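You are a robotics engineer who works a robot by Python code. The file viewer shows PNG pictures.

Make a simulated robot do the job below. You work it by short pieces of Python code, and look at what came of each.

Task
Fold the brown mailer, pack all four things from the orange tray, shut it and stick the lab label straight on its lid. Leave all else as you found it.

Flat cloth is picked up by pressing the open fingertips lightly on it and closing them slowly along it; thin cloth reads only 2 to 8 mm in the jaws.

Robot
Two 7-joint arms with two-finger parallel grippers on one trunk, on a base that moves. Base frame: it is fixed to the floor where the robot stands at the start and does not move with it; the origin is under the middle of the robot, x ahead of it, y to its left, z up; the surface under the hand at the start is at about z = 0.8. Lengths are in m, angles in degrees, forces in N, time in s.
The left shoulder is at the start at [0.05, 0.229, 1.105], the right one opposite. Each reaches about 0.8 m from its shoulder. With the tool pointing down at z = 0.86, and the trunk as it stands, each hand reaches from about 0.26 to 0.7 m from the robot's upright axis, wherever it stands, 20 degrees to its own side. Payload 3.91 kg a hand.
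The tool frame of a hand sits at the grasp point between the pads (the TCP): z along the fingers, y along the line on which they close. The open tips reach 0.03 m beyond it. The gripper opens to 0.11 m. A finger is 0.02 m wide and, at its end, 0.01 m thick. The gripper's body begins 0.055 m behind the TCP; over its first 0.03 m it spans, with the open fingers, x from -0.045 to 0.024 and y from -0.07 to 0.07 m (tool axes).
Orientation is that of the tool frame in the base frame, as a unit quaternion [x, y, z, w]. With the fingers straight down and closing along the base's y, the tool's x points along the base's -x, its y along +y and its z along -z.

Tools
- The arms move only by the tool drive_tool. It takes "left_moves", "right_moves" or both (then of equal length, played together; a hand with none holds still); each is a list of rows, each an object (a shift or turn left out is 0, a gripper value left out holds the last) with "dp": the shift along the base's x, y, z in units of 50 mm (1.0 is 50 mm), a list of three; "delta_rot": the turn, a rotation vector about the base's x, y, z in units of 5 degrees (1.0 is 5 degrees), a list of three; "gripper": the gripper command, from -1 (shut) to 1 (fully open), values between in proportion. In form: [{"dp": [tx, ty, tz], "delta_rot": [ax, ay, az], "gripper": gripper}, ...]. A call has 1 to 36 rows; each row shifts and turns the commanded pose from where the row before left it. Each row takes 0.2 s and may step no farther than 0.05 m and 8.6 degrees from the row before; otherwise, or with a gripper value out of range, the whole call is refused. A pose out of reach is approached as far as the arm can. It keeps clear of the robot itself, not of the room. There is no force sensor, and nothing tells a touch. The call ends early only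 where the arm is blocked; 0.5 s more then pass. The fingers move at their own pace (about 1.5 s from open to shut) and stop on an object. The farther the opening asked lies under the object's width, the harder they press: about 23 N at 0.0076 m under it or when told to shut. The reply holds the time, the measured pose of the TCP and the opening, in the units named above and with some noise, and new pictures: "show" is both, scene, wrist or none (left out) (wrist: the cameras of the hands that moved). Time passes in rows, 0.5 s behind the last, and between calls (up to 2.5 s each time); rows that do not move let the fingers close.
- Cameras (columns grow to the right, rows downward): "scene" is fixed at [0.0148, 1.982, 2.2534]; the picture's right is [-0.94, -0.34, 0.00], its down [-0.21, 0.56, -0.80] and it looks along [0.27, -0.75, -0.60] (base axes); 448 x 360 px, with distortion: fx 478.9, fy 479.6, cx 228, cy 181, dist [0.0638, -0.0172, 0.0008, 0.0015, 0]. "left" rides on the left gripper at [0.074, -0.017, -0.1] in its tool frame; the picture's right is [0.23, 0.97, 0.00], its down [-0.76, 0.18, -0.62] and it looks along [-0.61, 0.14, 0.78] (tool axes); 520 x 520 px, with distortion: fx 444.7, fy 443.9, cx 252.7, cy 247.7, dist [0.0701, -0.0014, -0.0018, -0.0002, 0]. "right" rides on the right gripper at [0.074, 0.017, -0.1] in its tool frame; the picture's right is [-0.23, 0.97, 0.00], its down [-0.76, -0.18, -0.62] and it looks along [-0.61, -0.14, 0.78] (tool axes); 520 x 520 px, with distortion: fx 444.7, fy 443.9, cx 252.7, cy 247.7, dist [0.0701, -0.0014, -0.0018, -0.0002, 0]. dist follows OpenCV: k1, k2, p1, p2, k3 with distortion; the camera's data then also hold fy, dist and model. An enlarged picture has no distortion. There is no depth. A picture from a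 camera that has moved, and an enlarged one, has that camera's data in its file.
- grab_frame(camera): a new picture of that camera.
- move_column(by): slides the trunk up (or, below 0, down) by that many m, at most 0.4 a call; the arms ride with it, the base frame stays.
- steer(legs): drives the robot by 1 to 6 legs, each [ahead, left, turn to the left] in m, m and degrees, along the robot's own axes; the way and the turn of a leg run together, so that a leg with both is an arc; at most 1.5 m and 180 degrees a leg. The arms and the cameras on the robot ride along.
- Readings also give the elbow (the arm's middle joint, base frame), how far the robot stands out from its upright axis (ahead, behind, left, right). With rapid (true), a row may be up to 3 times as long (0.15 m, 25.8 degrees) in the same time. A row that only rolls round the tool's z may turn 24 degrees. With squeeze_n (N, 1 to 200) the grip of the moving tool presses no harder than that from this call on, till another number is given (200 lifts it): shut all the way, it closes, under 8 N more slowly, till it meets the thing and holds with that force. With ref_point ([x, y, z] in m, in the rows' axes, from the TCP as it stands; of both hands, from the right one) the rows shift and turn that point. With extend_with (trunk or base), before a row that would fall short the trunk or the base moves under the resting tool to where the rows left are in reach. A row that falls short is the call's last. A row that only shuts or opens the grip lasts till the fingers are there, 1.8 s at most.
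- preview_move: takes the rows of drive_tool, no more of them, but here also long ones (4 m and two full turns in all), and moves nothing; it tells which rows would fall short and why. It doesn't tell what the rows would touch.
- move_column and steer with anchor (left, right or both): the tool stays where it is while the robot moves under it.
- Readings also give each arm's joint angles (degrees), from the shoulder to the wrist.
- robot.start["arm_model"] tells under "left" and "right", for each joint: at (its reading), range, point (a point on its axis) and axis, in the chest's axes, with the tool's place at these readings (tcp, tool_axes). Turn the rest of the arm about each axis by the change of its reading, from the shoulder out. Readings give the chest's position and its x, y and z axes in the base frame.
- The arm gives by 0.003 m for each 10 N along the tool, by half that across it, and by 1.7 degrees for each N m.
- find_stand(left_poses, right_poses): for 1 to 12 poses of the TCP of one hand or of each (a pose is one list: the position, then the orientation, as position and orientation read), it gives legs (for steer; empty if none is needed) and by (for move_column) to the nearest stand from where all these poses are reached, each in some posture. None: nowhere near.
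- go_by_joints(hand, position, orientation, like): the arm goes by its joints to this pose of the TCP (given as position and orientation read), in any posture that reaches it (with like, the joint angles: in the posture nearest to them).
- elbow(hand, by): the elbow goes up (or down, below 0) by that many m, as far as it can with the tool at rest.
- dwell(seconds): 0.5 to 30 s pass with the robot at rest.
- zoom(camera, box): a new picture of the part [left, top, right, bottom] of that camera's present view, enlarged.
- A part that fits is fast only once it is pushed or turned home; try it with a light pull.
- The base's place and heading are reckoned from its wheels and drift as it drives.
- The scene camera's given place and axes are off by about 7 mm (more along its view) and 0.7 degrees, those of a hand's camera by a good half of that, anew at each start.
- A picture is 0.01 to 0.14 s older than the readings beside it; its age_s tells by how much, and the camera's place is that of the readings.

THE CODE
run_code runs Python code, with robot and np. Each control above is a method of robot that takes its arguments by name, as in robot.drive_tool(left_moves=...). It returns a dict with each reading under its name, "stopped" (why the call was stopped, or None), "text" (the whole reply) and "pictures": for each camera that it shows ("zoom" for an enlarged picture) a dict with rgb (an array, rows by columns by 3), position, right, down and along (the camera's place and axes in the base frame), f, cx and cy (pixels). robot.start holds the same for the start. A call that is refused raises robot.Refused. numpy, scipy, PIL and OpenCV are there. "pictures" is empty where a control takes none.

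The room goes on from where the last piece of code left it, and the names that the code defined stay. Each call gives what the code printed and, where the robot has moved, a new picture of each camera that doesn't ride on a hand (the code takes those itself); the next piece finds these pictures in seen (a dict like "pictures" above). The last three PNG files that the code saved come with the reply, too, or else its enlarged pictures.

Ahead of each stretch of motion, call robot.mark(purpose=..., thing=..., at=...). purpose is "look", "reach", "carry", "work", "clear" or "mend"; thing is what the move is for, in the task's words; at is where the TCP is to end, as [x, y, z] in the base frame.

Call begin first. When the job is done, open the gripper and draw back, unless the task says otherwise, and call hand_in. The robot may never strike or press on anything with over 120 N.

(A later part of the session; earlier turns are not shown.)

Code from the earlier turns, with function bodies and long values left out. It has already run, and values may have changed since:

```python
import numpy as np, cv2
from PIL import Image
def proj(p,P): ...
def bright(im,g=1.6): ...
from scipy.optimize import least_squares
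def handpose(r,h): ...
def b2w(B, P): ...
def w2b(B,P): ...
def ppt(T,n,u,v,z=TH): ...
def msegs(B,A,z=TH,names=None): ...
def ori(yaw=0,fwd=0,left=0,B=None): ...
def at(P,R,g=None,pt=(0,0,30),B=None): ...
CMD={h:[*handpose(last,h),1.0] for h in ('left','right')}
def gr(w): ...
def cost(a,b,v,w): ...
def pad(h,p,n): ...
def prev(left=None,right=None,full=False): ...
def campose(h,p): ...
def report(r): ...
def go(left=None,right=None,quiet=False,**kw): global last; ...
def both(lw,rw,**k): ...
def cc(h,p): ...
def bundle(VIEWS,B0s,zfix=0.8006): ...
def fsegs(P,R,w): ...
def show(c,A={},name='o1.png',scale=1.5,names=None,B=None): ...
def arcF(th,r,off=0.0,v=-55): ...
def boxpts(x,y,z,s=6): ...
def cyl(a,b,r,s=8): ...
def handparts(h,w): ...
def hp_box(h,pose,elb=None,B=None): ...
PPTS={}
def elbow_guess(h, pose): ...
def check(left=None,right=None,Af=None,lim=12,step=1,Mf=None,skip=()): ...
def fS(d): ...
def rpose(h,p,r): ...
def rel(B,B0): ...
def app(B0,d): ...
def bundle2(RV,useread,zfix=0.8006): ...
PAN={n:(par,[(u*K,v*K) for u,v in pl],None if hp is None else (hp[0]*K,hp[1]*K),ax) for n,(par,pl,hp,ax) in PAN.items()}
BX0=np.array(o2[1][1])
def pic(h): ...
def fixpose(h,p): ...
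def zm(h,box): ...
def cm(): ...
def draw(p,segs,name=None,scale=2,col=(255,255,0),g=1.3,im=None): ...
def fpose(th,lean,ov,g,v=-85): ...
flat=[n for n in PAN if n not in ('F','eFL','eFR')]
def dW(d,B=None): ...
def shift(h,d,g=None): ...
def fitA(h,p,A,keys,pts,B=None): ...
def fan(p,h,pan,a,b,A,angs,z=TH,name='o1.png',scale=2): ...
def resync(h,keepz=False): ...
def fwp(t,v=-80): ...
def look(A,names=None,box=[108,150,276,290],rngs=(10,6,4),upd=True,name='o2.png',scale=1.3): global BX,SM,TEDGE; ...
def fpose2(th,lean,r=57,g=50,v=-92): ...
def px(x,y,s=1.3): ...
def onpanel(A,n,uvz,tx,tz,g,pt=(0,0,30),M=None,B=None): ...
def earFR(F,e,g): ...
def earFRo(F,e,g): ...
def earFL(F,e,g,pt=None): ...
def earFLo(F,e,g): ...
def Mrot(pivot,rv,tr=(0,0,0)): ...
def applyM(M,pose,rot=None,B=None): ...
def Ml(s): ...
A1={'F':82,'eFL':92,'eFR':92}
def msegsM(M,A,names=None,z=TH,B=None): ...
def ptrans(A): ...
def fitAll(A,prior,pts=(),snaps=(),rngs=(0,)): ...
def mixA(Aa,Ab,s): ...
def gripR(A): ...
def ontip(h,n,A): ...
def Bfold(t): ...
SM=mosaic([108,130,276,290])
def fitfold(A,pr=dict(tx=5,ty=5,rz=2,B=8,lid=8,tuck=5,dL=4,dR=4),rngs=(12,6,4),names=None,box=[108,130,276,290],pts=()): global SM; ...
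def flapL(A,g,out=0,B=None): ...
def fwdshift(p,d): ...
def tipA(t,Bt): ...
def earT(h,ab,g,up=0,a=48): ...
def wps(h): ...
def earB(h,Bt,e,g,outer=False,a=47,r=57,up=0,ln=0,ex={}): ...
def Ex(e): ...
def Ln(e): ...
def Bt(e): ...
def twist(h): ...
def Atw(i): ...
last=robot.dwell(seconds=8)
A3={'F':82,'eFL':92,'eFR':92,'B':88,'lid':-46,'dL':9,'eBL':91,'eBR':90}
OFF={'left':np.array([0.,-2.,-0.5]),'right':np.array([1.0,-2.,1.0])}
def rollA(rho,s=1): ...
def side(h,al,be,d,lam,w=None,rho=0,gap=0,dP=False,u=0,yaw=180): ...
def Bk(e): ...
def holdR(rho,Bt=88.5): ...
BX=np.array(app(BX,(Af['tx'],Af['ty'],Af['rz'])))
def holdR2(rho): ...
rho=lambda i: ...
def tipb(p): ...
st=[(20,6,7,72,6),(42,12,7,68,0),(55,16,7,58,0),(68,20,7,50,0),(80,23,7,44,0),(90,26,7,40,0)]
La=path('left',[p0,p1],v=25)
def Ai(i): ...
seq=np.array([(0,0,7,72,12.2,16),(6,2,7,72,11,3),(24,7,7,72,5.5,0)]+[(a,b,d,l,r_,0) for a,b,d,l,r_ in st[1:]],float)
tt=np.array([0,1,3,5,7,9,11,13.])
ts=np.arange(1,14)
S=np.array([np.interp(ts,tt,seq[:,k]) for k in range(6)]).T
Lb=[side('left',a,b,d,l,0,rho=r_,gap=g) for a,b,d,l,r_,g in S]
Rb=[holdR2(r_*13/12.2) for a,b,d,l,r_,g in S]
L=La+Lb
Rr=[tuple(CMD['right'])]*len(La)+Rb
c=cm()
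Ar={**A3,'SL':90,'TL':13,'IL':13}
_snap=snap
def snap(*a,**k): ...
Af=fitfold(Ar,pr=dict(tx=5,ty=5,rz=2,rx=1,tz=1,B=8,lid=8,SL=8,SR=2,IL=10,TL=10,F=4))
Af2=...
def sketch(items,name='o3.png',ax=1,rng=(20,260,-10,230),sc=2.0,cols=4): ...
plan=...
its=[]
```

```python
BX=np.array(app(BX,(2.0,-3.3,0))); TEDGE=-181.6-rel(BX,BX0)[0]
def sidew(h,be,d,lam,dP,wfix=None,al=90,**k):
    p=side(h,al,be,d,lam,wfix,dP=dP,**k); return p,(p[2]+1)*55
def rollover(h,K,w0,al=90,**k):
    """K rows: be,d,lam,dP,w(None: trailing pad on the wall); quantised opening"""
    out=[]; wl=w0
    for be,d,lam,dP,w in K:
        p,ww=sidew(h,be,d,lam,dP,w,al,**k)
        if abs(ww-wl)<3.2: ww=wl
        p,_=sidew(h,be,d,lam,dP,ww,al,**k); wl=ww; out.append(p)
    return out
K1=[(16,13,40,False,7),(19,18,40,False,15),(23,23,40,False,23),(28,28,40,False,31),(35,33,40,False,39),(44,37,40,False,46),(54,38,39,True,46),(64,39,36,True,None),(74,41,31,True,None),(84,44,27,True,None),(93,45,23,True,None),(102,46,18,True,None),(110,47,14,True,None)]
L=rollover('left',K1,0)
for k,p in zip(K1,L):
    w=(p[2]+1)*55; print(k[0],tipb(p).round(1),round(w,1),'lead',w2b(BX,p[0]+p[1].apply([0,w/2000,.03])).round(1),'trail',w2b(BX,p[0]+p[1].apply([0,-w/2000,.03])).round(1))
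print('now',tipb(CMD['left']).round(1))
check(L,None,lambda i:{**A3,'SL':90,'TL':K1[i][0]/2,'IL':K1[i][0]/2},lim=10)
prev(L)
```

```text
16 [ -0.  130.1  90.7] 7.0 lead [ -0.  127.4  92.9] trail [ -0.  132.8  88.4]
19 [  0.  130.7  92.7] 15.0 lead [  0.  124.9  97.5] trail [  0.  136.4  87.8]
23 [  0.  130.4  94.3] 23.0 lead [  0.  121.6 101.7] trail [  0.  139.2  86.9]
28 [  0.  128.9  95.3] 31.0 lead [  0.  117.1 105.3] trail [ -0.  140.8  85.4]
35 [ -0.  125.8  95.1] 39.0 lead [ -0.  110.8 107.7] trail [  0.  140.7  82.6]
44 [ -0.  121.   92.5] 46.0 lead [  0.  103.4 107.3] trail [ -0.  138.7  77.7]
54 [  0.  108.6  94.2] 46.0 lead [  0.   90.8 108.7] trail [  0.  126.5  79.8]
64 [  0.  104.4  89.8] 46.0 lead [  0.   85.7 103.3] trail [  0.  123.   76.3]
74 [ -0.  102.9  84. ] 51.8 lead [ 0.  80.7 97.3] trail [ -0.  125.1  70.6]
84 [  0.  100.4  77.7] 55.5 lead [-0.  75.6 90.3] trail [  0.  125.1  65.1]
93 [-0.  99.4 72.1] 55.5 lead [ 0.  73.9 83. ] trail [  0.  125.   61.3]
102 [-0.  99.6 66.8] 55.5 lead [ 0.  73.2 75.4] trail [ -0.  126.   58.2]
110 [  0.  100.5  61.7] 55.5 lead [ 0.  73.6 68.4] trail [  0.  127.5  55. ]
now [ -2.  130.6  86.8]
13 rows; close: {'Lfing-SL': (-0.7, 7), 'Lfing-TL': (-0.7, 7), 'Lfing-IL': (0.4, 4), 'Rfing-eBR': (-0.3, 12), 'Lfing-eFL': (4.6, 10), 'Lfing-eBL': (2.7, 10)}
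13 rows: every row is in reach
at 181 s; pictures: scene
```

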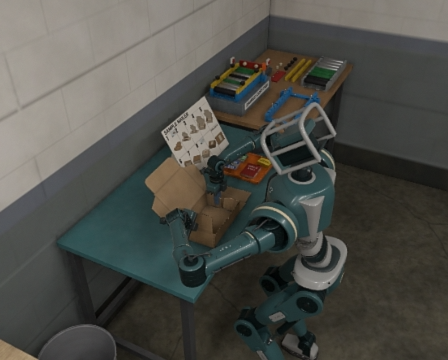

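```python
K1=[(16,13,40,False,7),(19,18,40,False,15),(23,23,40,False,23),(28,28,40,False,31),(35,33,40,False,39),(44,37,40,False,46),(54,32.5,39,True,46),(64,36,36,True,46),(74,39.5,32,True,51),(84,43,27,True,55.5),(93,45,23,True,55.5),(102,46,18,True,55.5),(110,47,14,True,55.5)]
L=rollover('left',K1,0)
for k,p in zip(K1,L):
    w=(p[2]+1)*55; print(k[0],'trail',w2b(BX,p[0]+p[1].apply([0,-w/2000,.03])).round(1))
robot.mark(purpose='work',thing='roll the left inner wall over the ears',at=[float(x) for x in L[-1][0]])
r=go(L)
c=cm(); Ar={**A3,'B':89,'lid':-47.5,'SL':90,'TL':55,'IL':55}
Af=fitfold(Ar,pr=dict(tx=5,ty=5,rz=2,rx=1,tz=1,B=3,lid=8,SL=4,SR=2,IL=10,TL=10,F=4),names=[n for n in flat if n[0]!='e']+['F'])
show(c,Af,scale=1.4)
Image.fromarray(np.hstack([draw(c['left'],[],scale=1.4),cv2.resize(bright(SM['rgb'],1.6)[300:800,300:800],(728,728))])).save('o3.png')
```

```text
16 trail [ -0.  132.8  88.4]
19 trail [  0.  136.4  87.8]
23 trail [  0.  139.2  86.9]
28 trail [ -0.  140.8  85.4]
35 trail [  0.  140.7  82.6]
44 trail [ -0.  138.7  77.7]
54 trail [ -0.  131.   76.5]
64 trail [  0.  125.7  75. ]
74 trail [  0.  125.4  69.9]
84 trail [  0.  126.1  65. ]
93 trail [ -0.  125.   61.3]
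102 trail [ -0.  126.   58.2]
110 trail [  0.  127.4  55. ]
left tip [  2.  101.3  65.4] meas-cmd [2.  1.  3.6] [-0.4 -0.1 -0. ] grip 55.2 q [  94   44 -100  112  -85   69   68] elb [-123.  429.  318.]
right tip [  22.7 -120.    31.7] meas-cmd [ 0.4 -0.1 -0.1] [-0.3 -0.2 -0.7] grip 2.3 q [ 87  33 -96 100 -93  84  68] elb [-108. -384.  289.]
t 184.5 stopped None chest z 1.1072
{'tx': -9.9, 'ty': -4.8, 'rz': 3.6, 'rx': 0.1, 'tz': 0.1, 'B': 87.4, 'lid': -47.4, 'SL': 90.0, 'SR': 0.6, 'IL': 55.0, 'TL': 55.0, 'F': 82.0} pt res [] edges [87] med 0.09
at 184 s; pictures: scene, o2.png, o1.png, o3.png
```

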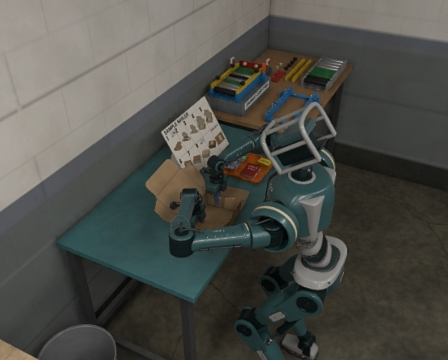

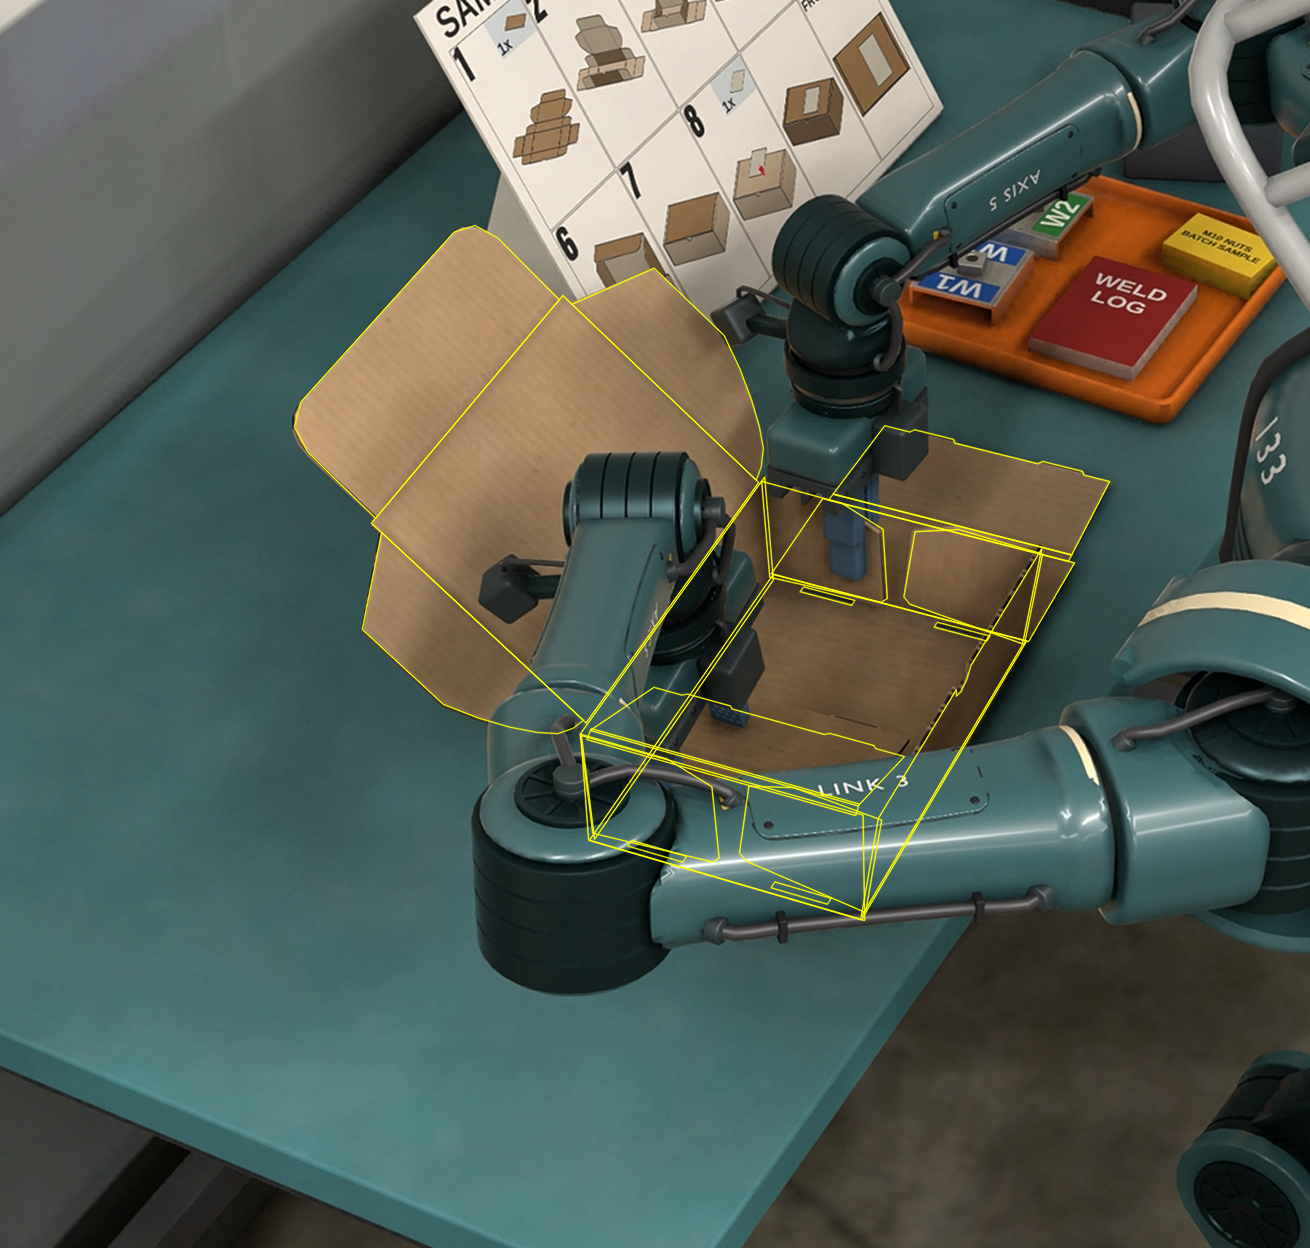

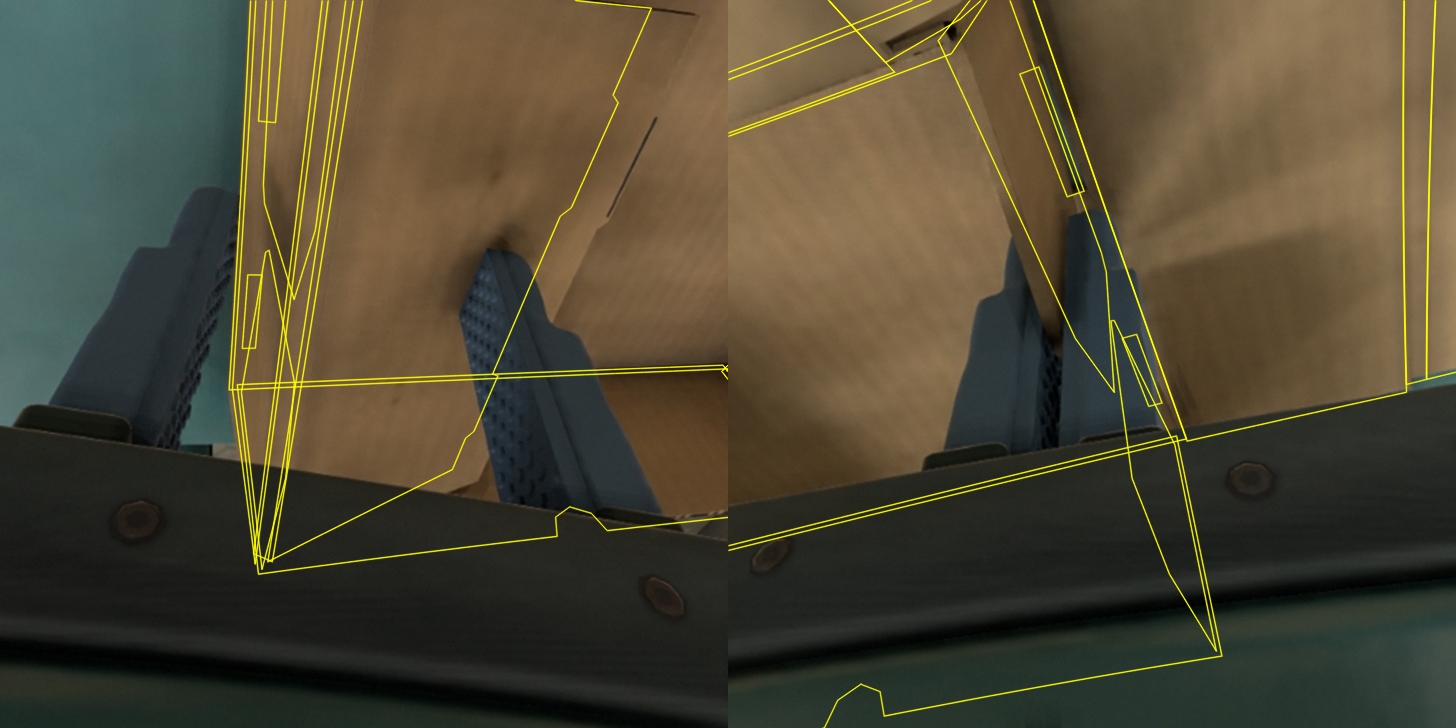

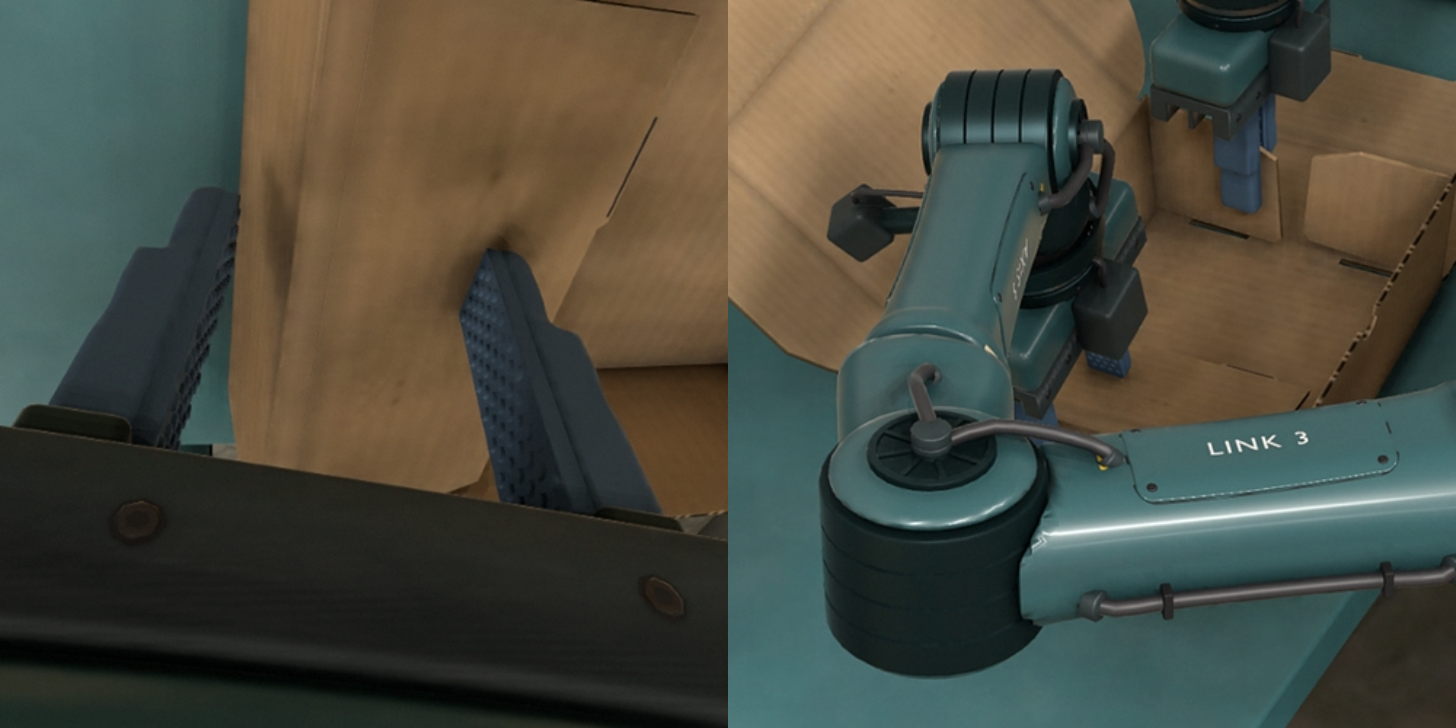

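```python
s_=1.4
pts=[('left',c['left'],'IL',76.42,286.53,0,px(697,14,s_)),('left',c['left'],'IL',59.05,286.53,0,px(657,117,s_)),('left',c['left'],'IL',28.29,286.53,0,px(608,216,s_))]
Af2=fitAll(Af,dict(tx=3,ty=3,rz=1,B=3,lid=8,SL=8,SR=2,IL=15,TL=15,F=4),pts,[('scene',SM,[n for n in flat if n[0]!='e' and n not in('SL','TL','IL')]+['F'])],rngs=(6,4))
z1=zm('left',[140,0,520,380])
Image.fromarray(np.hstack([draw(cc('left',z1),msegs(BX,Af2,names=['SL','TL','IL','F','B','base']),scale=1.5),draw(z1,[],scale=1.5,g=1.5)])).save('o1.png')
```

```text
{'tx': -10.2, 'ty': -5.0, 'rz': 3.6, 'B': 87.1, 'lid': -47.1, 'SL': 99.1, 'SR': 0.5, 'IL': 50.6, 'TL': 52.0, 'F': 82.0} pt res [  1.1   0.8   0.3 -13.   -5.5   0.5] edges [87] med 0.1
at 184 s; pictures: o1.png
```

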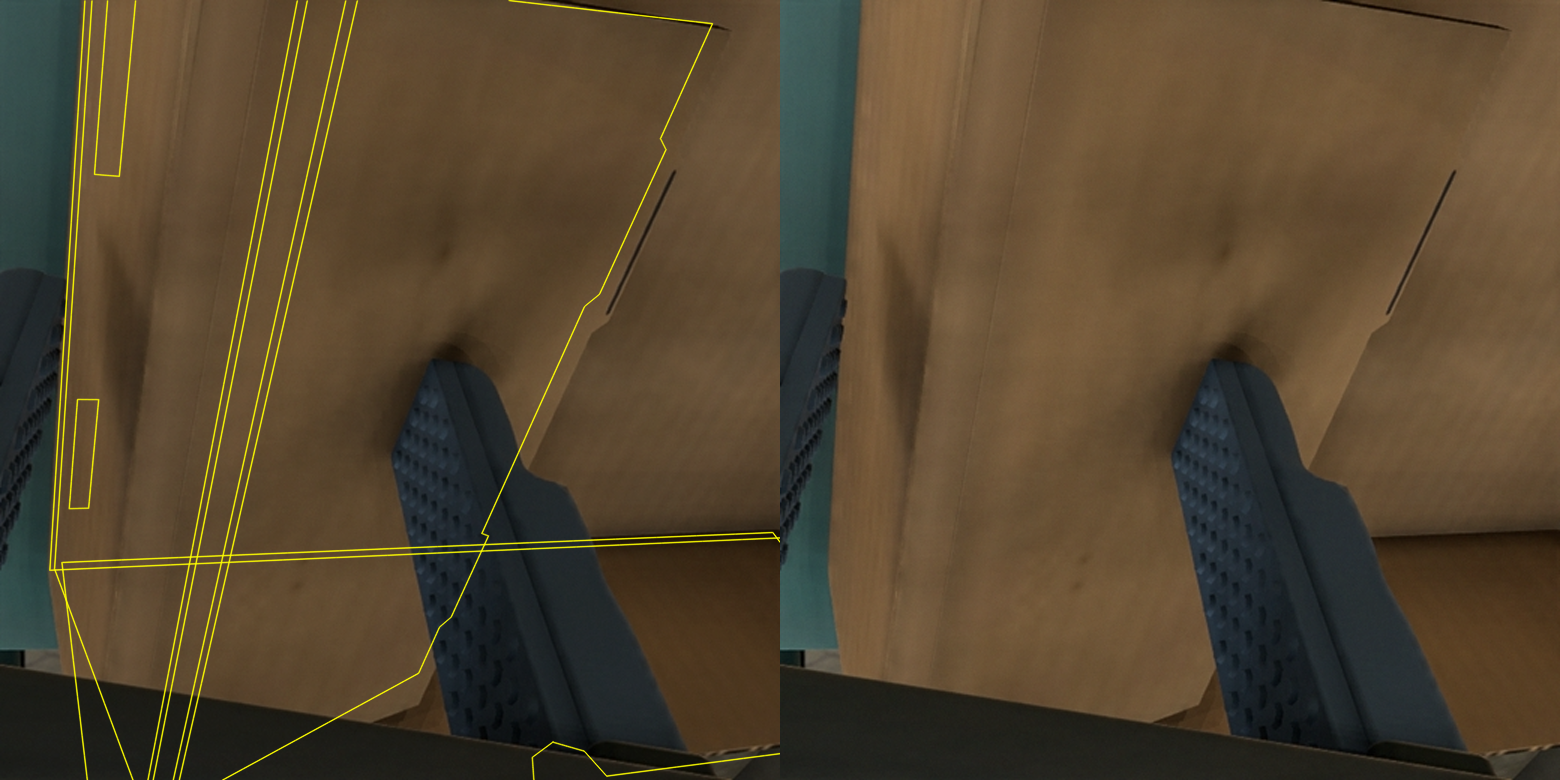

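```python
def fitPL(A,prior,pts,lines):
    keys=list(prior); x0=np.array([A.get(k,0) for k in keys],float); sg=np.array([prior[k] for k in keys],float)
    Q=[(cc(h,p),n,u,v,z,np.array(pp)) for h,p,n,u,v,z,pp in pts]; Ln=[(cc(h,p),n,a,b,np.array(pp)) for h,p,n,a,b,pp in lines]
    def f(x):
        T=ptrans({**A,**dict(zip(keys,x))}); o=[(proj(q,b2w(BX,ppt(T,n,u,v,z)))[0]-pp)/2 for q,n,u,v,z,pp in Q]
        for q,n,a,b,pp in Ln:
            pa,pb=proj(q,b2w(BX,ppt(T,n,*a)))[0],proj(q,b2w(BX,ppt(T,n,*b)))[0]; t=(pb-pa)/np.linalg.norm(pb-pa)
            o.append(np.array([(t[0]*(x_[1]-pa[1])-t[1]*(x_[0]-pa[0]))/2 for x_ in pp]))
        return np.concatenate(o+[(x-x0)/sg])
    s=least_squares(f,x0,loss='soft_l1'); print({k:round(float(v),1) for k,v in zip(keys,s.x)},(s.fun[:-len(keys)]*2).round(1)); return {**A,**dict(zip(keys,s.x))}
sm=lambda x,y:(300+(x-728+.5)*500/728-.5,300+(y+.5)*500/728-.5)
pts=[('left',z1,'IL',76.42,286.53,0,px(729,30,1.5)),('left',z1,'IL',-76.42,286.53,0,px(419,706,1.5)),('left',z1,'IL',28.29,286.53,0,px(592,334,1.5)),('scene',SM,'IL',-76.42,286.53,0,sm(1309,393))]
lines=[('left',z1,'SL',(-60,203.96,0),(60,203.96,0),[px(190,10,1.5),px(115,600,1.5)]),('left',z1,'IL',(-60,210.41,0),(60,210.41,0),[px(267,10,1.5),px(215,300,1.5)]),('left',z1,'SL',(-60,125.55,0),(60,125.55,0),[px(80,10,1.5),px(49,560,1.5)])]
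Af3=fitPL(Af,dict(tx=2,ty=2,rz=1,SL=8,IL=25,TL=25),pts,lines)
Image.fromarray(np.hstack([draw(cc('left',z1),msegs(BX,Af3,names=['SL','TL','IL','F','B','base']),scale=1.5),draw(z1,[],scale=1.5,g=1.5)])).save('o1.png')
T=ptrans(Af3); print('crease1',ppt(T,'SL',0,203.96,1.5),'crease2',ppt(T,'IL',0,210.41,1.5),'end',ppt(T,'IL',0,286.5,1.5))
P,R=handpose(last,'left'); w=last['left_grip_width']; print('lead',w2b(BX,P+R.apply([0,w/2,.03])),'trail',w2b(BX,P+R.apply([0,-w/2,.03])))
```

```text
{'tx': -8.6, 'ty': -6.0, 'rz': 3.9, 'SL': 90.9, 'IL': 48.1, 'TL': 56.4} [ 0.4  0.3 -2.1  2.9 -1.2 -1.  -1.7 -2.7  2.3 -0.4 -0.9 -2.5  0.5 -0.3]
crease1 [-17.1149 117.9103  80.1278] crease2 [-16.7427 112.4918  83.6078] end [-11.7126  39.309   63.3923]
lead [ 1.9773 74.5891 72.2126] trail [  2.0403 128.0618  58.5118]
at 184 s; pictures: o1.png
```

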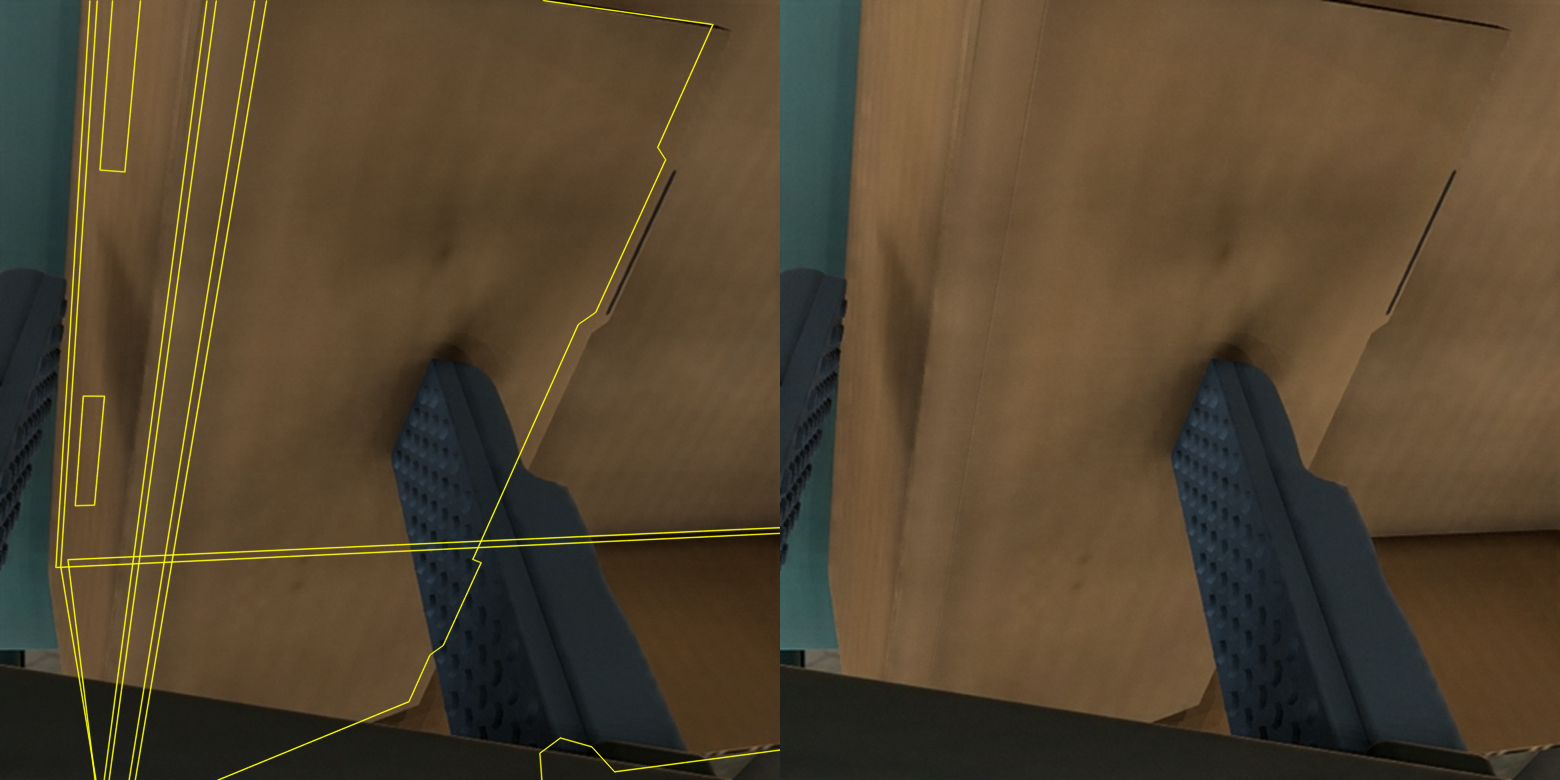

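```python
BX=np.array(app(BX,(-9.3,-5.5,3.8))); TEDGE=-181.6-rel(BX,BX0)[0]
OFF['left']=np.array([-1,-1.5,-1.5])
print('now',tipb(CMD['left']).round(1))
K2=[(110,40,13,True,51),(118,40.5,10.5,True,46.5),(127,41,8,True,42),(136,41,6,True,37),(145,41,4,True,31.5),(154,41,2,True,26),(162,40.5,1,True,21),(170,40,0,True,16),(177,39,0,True,11.5)]
L=rollover('left',K2,55.5,u=17)
for k,p in zip(K2,L):
    w=(p[2]+1)*55; print(k[0],tipb(p).round(1),round(w,1),'lead',w2b(BX,p[0]+p[1].apply([0,w/2000,.03])).round(1),'trail',w2b(BX,p[0]+p[1].apply([0,-w/2000,.03])).round(1))
pe=at(np.array([17,122.3,41])+OFF['left'],ori(180),-1)
L+=[pe,pe]
prev(L)
robot.mark(purpose='work',thing='press the left inner wall against the ears',at=[float(x) for x in L[-1][0]])
r=go(L)
c=cm(); Ar={**A3,'B':88,'lid':-47.5,'SL':90,'TL':88,'IL':92,'F':86}
Af=fitfold(Ar,pr=dict(tx=5,ty=5,rz=2,rx=1,tz=1,B=3,lid=8,SR=2,F=4),names=[n for n in flat if n[0]!='e' and n not in('SL','TL','IL')]+['F'])
Image.fromarray(np.hstack([draw(c['left'],[],scale=1.4),cv2.resize(bright(SM['rgb'],1.6)[300:800,300:800],(728,728))])).save('o3.png')
```

```text
now [ 16.3 105.2  61.7]
110 [ 16.  105.5  64.1] 51.0 lead [16.  80.7 69.8] trail [ 16.  130.4  58.4]
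118 [ 16.  104.9  59.8] 46.5 lead [16.  82.1 64. ] trail [ 16.  127.8  55.6]
127 [ 16.  105.4  54.9] 42.0 lead [16.  84.6 57.8] trail [ 16.  126.2  52. ]
136 [ 16.  106.9  50.4] 37.0 lead [16.  88.5 52.4] trail [ 16.  125.3  48.5]
145 [ 16.  108.9  46.5] 31.5 lead [16.  93.2 47.6] trail [ 16.  124.6  45.4]
154 [ 16.  111.4  43.2] 26.0 lead [16.  98.4 43.7] trail [ 16.  124.4  42.8]
162 [ 16.  114.2  41.2] 21.0 lead [ 16.  103.7  41.4] trail [ 16.  124.7  41. ]
170 [ 16.  117.2  39.8] 16.0 lead [ 16.  109.2  39.8] trail [ 16.  125.2  39.8]
177 [ 16.  119.8  39.7] 11.5 lead [ 16.  114.1  39.7] trail [ 16.  125.6  39.7]
11 rows: every row is in reach
left tip [ 15.8 118.2  47.2] meas-cmd [-0.4 -2.   7.7] [-1.3 -0.3 -0.2] grip 18.4 q [  98   37 -106  110  -88   76   78] elb [-62. 404. 329.]
right tip [  23.9 -116.3   30.6] meas-cmd [-0.1 -0.  -1.2] [-0.3 -0.1 -0.4] grip 2.3 q [ 88  33 -97 100 -92  83  68] elb [-125. -370.  292.]
t 186.7 stopped None chest z 1.1036
{'tx': -1.2, 'ty': 0.4, 'rz': -0.1, 'rx': 0.1, 'tz': -0.1, 'B': 87.4, 'lid': -47.4, 'SR': 0.4, 'F': 86.0} pt res [] edges [85] med 0.1
at 187 s; pictures: scene, o2.png, o3.png
```

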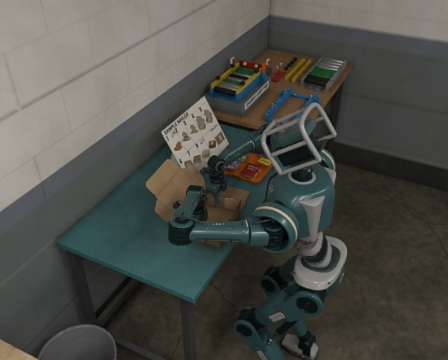

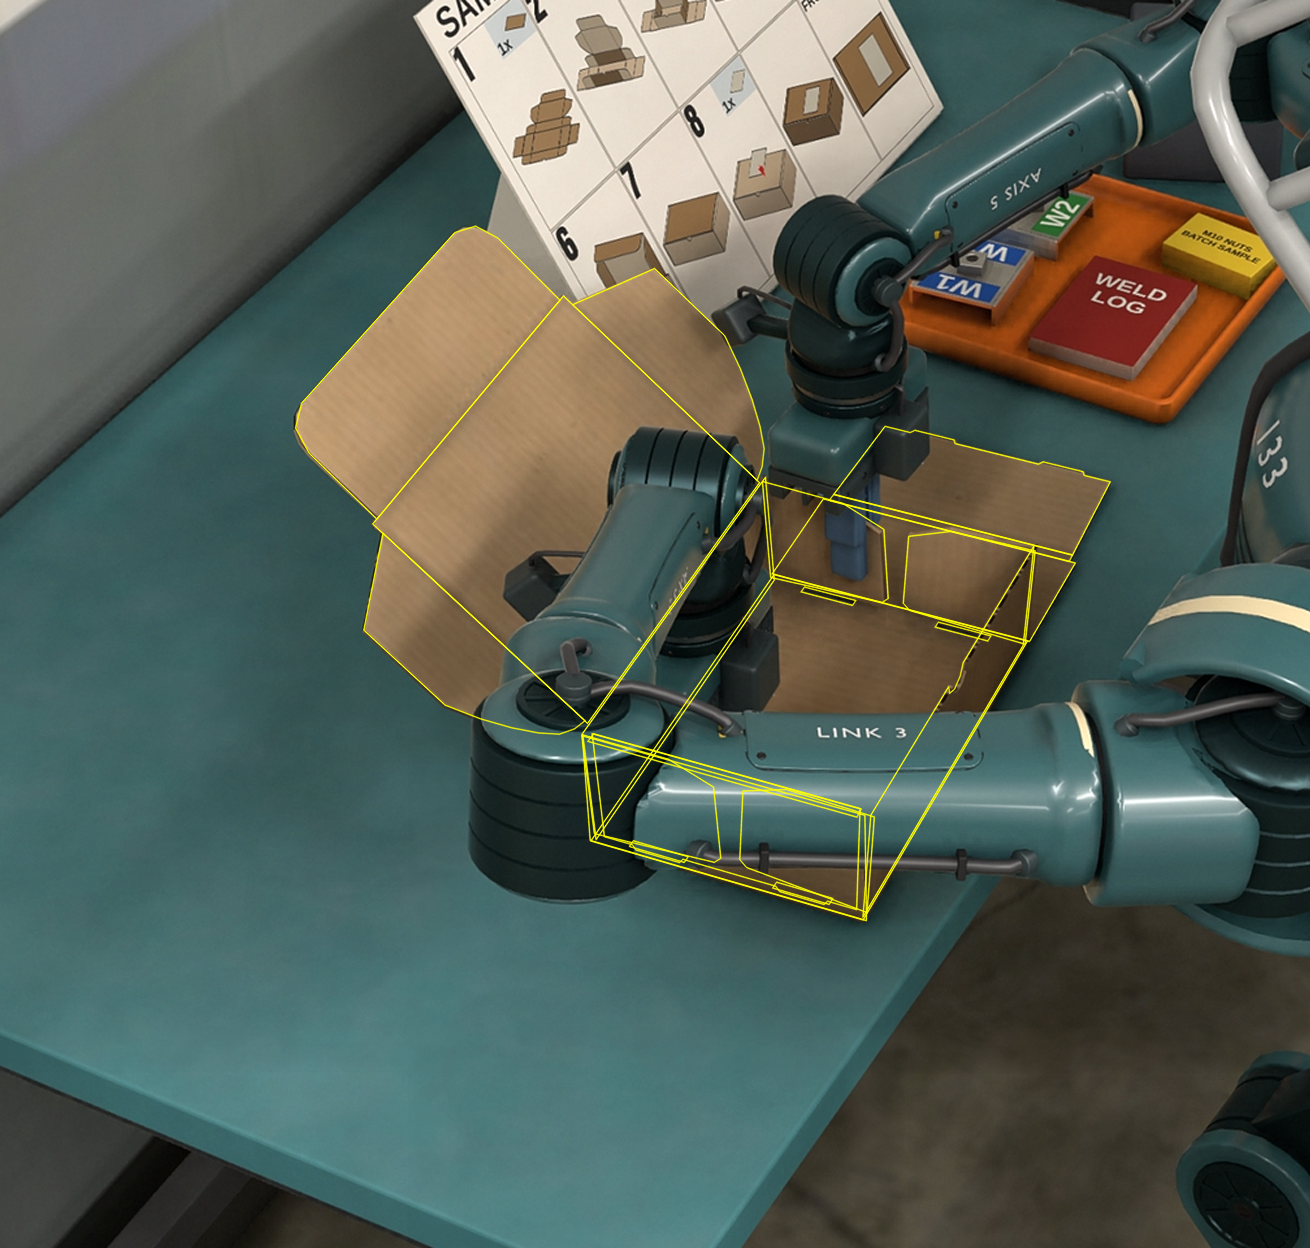

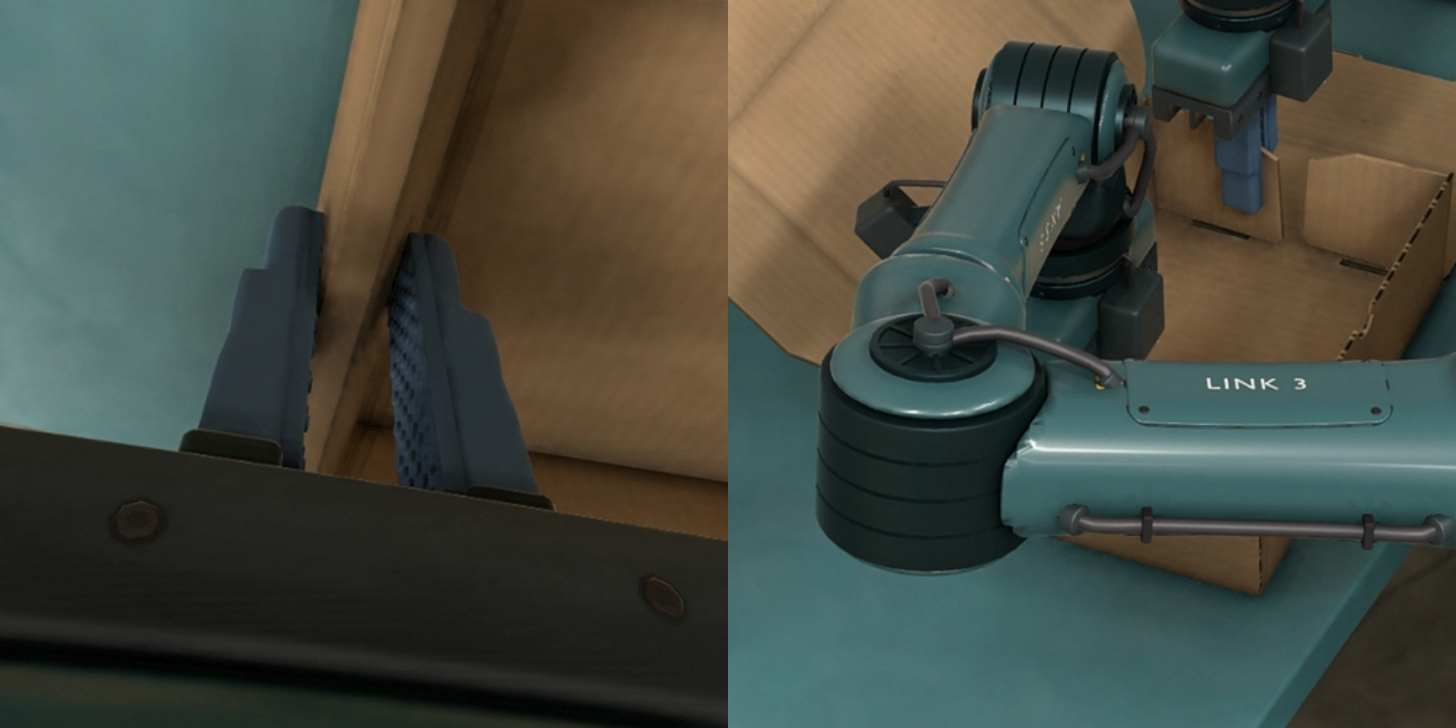

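```python
z1=zm('left',[200,0,440,240]); z2=zm('left',[180,200,360,380])
At={**A3,'B':87.5,'tx':-1,'SL':90,'TL':90,'IL':74,'F':87}
nm=['SL','TL','IL','base','F']
Image.fromarray(np.vstack([np.hstack([draw(cc('left',z),msegs(BX,At,names=nm),scale=1.3,g=1.6),draw(z,[],scale=1.3,g=1.7)]) for z in (z1,z2)])).save('o1.png')
```

```text
at 187 s; pictures: o1.png
```

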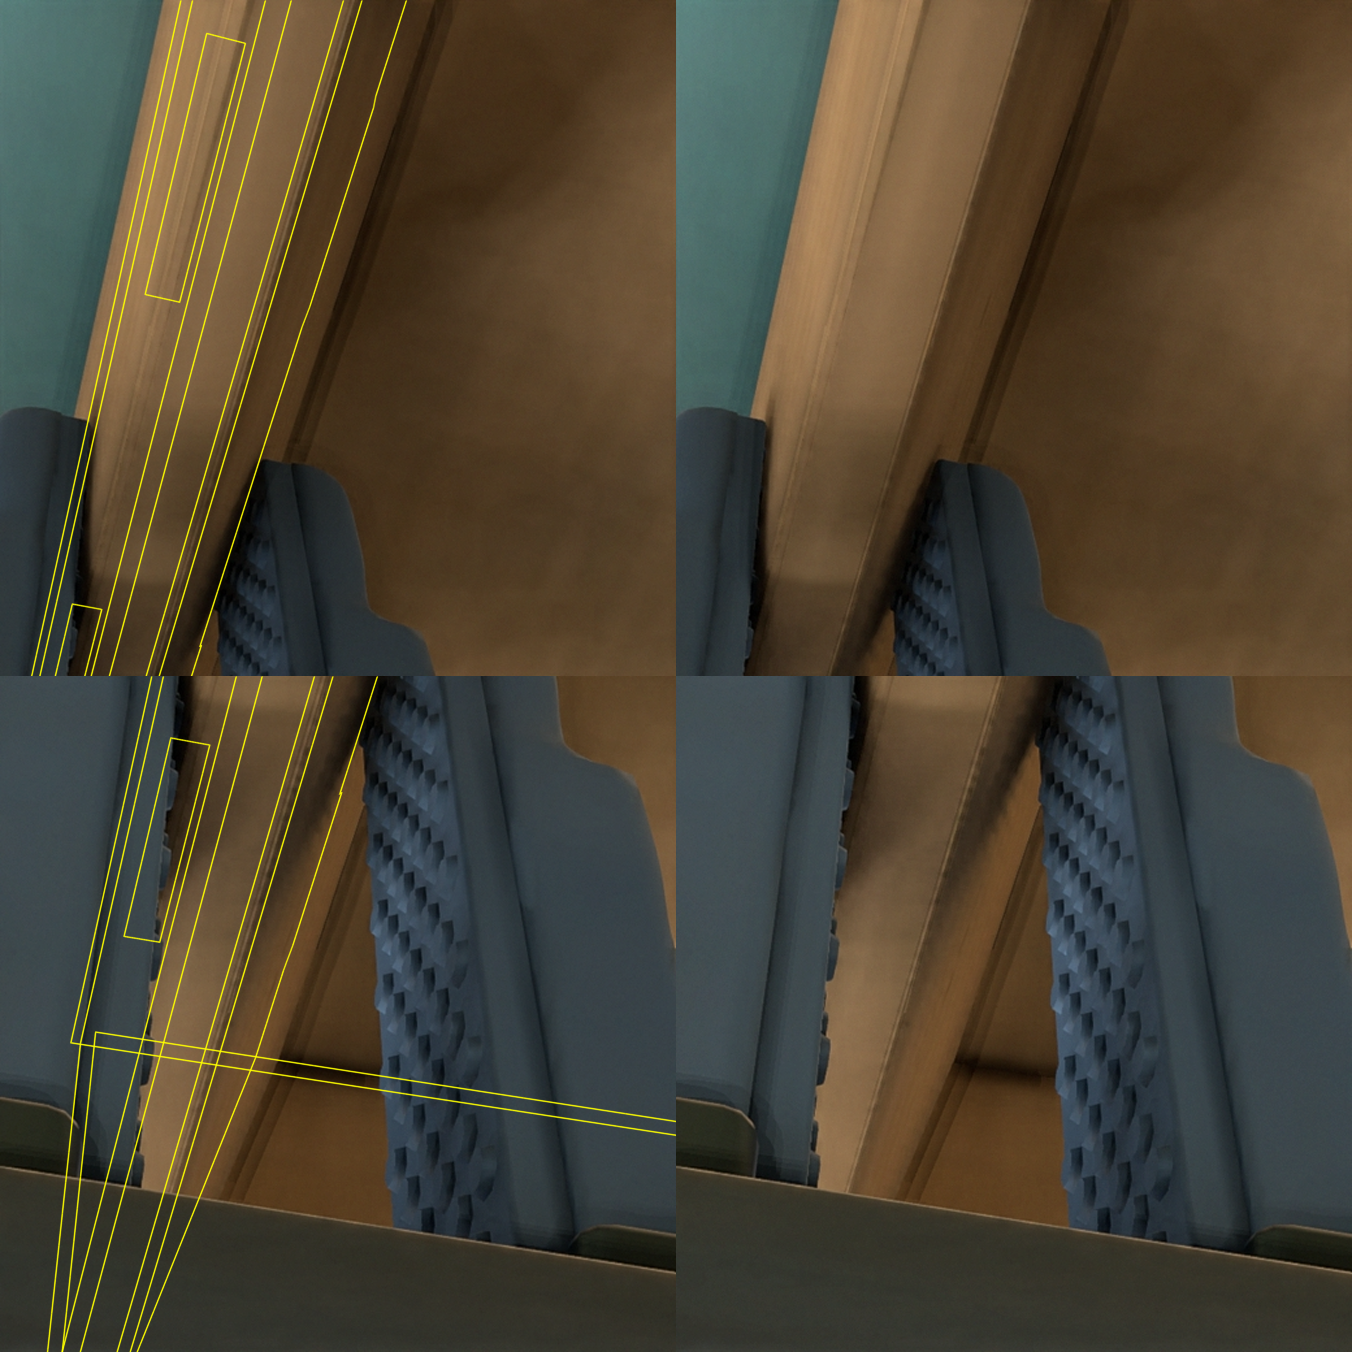

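```python
OFF['left']=np.array([0,-1.5,-1.5])
def pinch(h,w,z,lam,u,vo=127.7,g=None,yaw=180):
    s=1 if h=='left' else -1; sy=s if yaw==180 else -s
    vt=vo+max(0,(80-z)*np.sin(np.radians(-lam)))
    return at(np.array([u,s*vt,z])+OFF[h],ori(yaw=yaw,left=-s*lam),gr(w) if g is None else g,pt=(0,-sy*w/2,30))
K=[(23,43,0),(28,35,-1),(33,25,-2),(37,16,-2.5),(37,13,-2.5),(32,13,-2.3),(27,13,-1.9),(22,13.3,-1.4),(17,13.6,-0.8),(12,14,-0.3)]
L=[pinch('left',w,z,l,16) for w,z,l in K]+[pinch('left',9,14,0,16,g=-1)]*2
for p in L:
    w=(p[2]+1)*55; print(tipb(p).round(1),round(w,1),'lead',w2b(BX,p[0]+p[1].apply([0,w/2000,.03])).round(1),'trail',w2b(BX,p[0]+p[1].apply([0,-w/2000,.03])).round(1))
check(L,None,At,lim=14,skip=('SL','IL','TL','eBL','eFL','eBR'))
prev(L)
```

```text
[ 16.  114.7  41.5] 23.0 lead [ 16.  103.2  41.5] trail [ 16.  126.2  41.5]
[ 16.  113.   33.3] 28.0 lead [16. 99. 33.] trail [ 16.  127.   33.5]
[ 16.  111.6  22.9] 33.0 lead [16.  95.1 22.3] trail [ 16.  128.1  23.5]
[ 16.  110.5  13.7] 37.0 lead [16.  92.  12.9] trail [ 16.  129.   14.5]
[ 16.  110.6  10.7] 37.0 lead [16.  92.2  9.9] trail [ 16.  129.1  11.5]
[ 16.  112.9  10.9] 32.0 lead [16.  96.9 10.2] trail [ 16.  128.9  11.5]
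[ 16.  114.9  11.1] 27.0 lead [ 16.  101.4  10.6] trail [ 16.  128.4  11.5]
[ 16.  116.8  11.5] 22.0 lead [ 16.  105.8  11.3] trail [ 16.  127.8  11.8]
[ 16.  118.6  12. ] 17.0 lead [ 16.  110.1  11.9] trail [ 16.  127.1  12.1]
[ 16.  120.5  12.5] 12.0 lead [ 16.  114.5  12.4] trail [ 16.  126.5  12.5]
[ 16.  121.7  12.5] 0 lead [ 16.  121.7  12.5] trail [ 16.  121.7  12.5]
[ 16.  121.7  12.5] 0 lead [ 16.  121.7  12.5] trail [ 16.  121.7  12.5]
12 rows; close: {'Lfing-table': (9.4, 4), 'Lfing-base': (6.7, 4), 'Lcam-dL': (8.9, 11)}
12 rows: every row is in reach
at 187 s; pictures: scene
```

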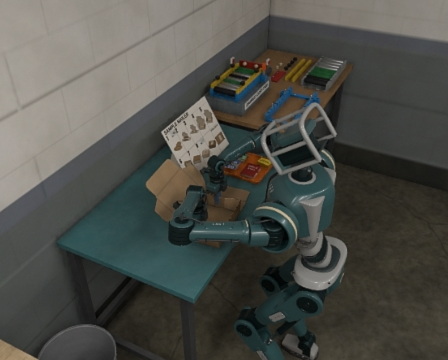

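```python
robot.mark(purpose='work',thing='press the foot of the left inner wall out to its slots',at=[float(x) for x in L[-1][0]])
r=go(L)
z1=zm('left',[160,0,480,320]); z2=zm('left',[180,200,360,380])
At={**A3,'B':87.5,'tx':-1,'SL':90,'TL':90,'IL':90,'F':88}
Image.fromarray(np.vstack([np.hstack([draw(cc('left',z),msegs(BX,At,names=nm),scale=1.3,g=1.6),draw(z,[],scale=1.3,g=1.7)]) for z in (z1,z2)])).save('o1.png')
```

```text
left tip [ 17.1 124.7  13.3] meas-cmd [1.2 3.  0.8] [-0.1  0.1 -0.1] grip 9.2 q [  94   36 -108  109  -92   74   78] elb [-57. 401. 318.]
right tip [  23.5 -115.    32.5] meas-cmd [-0.4  1.3  0.7] [-0.3 -0.1 -0.2] grip 2.3 q [ 88  33 -97 100 -92  83  68] elb [-125. -370.  292.]
t 189.6 stopped None chest z 1.1044
at 190 s; pictures: scene, o1.png
```

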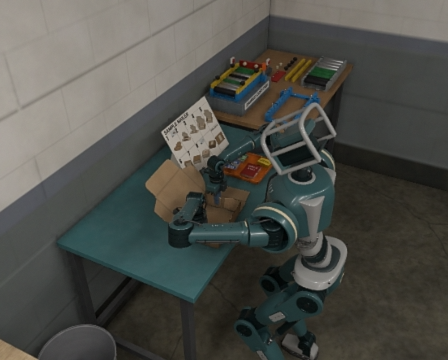

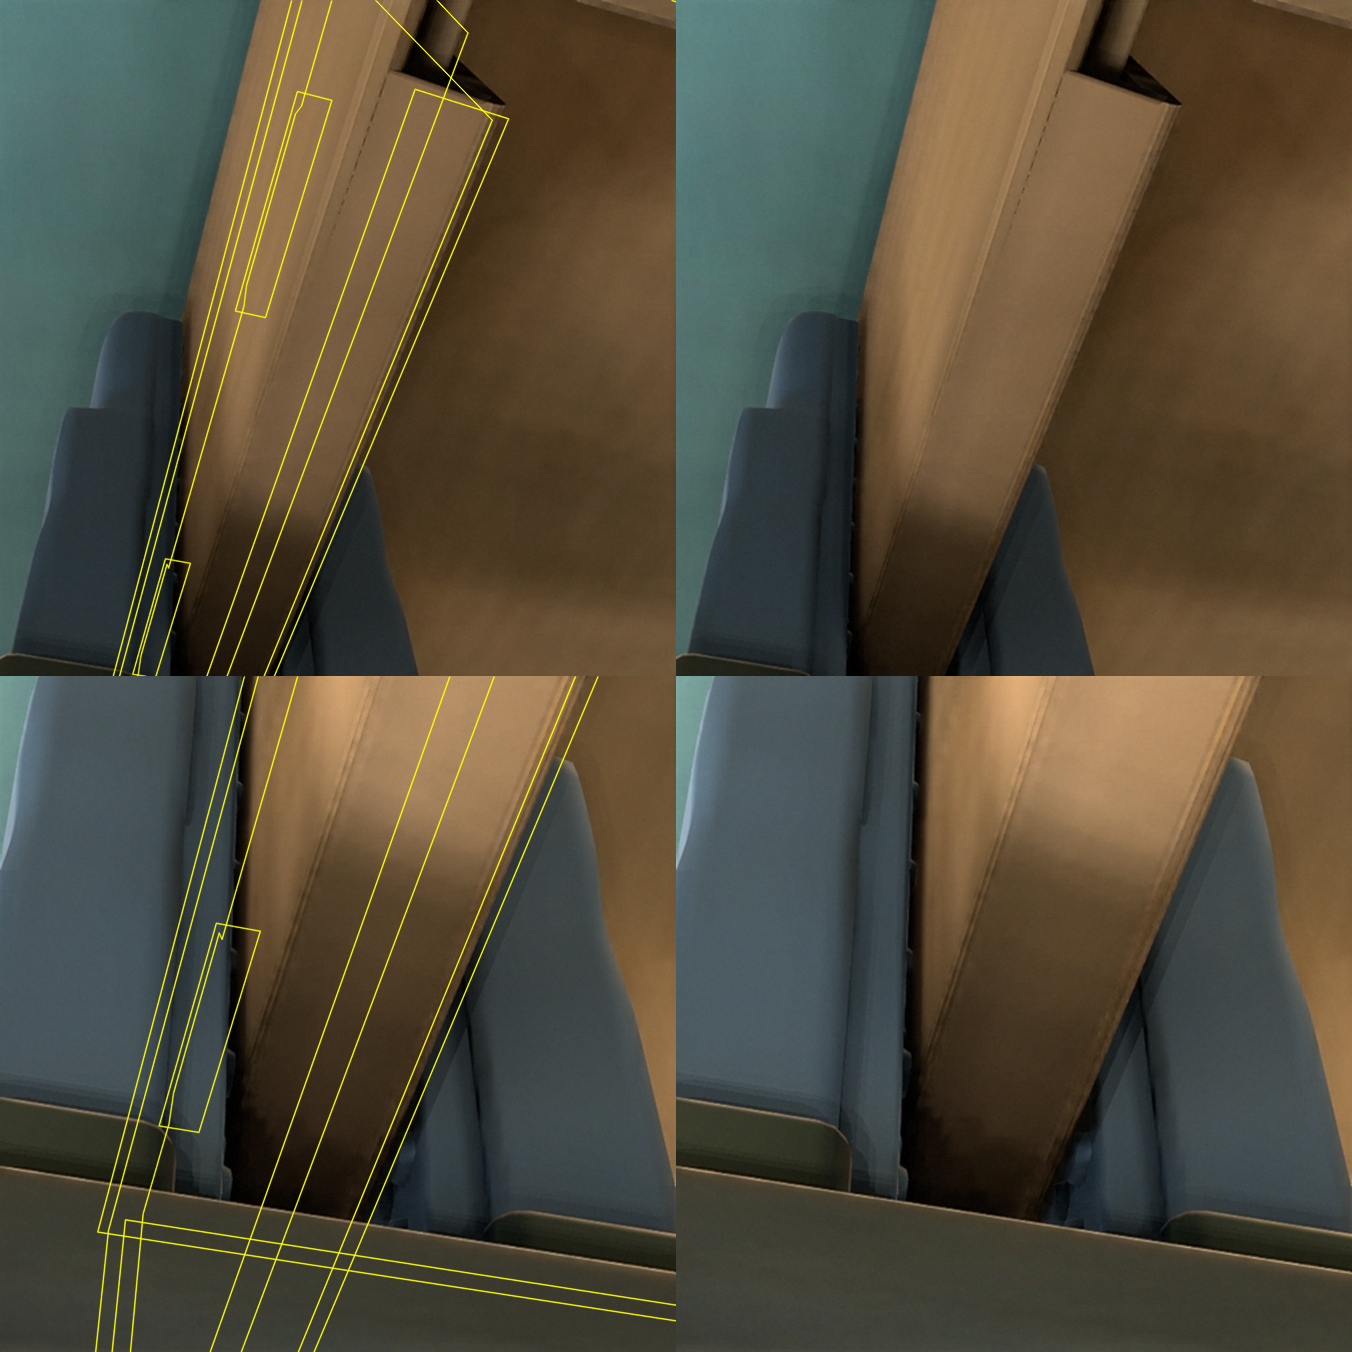

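```python
c=cm()
Af=fitfold(At,pr=dict(tx=5,ty=5,rz=2,rx=1,tz=1,B=3,lid=8,SR=2,F=4),names=[n for n in flat if n[0]!='e' and n not in('SL','TL','IL')]+['F'])
Image.fromarray(np.hstack([draw(c['left'],[],scale=1.4),draw(c['right'],[],scale=1.4)])).save('o3.png')
```

```text
{'tx': -0.7, 'ty': 2.6, 'rz': -0.3, 'rx': 0.0, 'tz': -0.1, 'B': 87.2, 'lid': -47.4, 'SR': 0.4, 'F': 88.0} pt res [] edges [86] med 0.13
at 190 s; pictures: o2.png, o3.png
```

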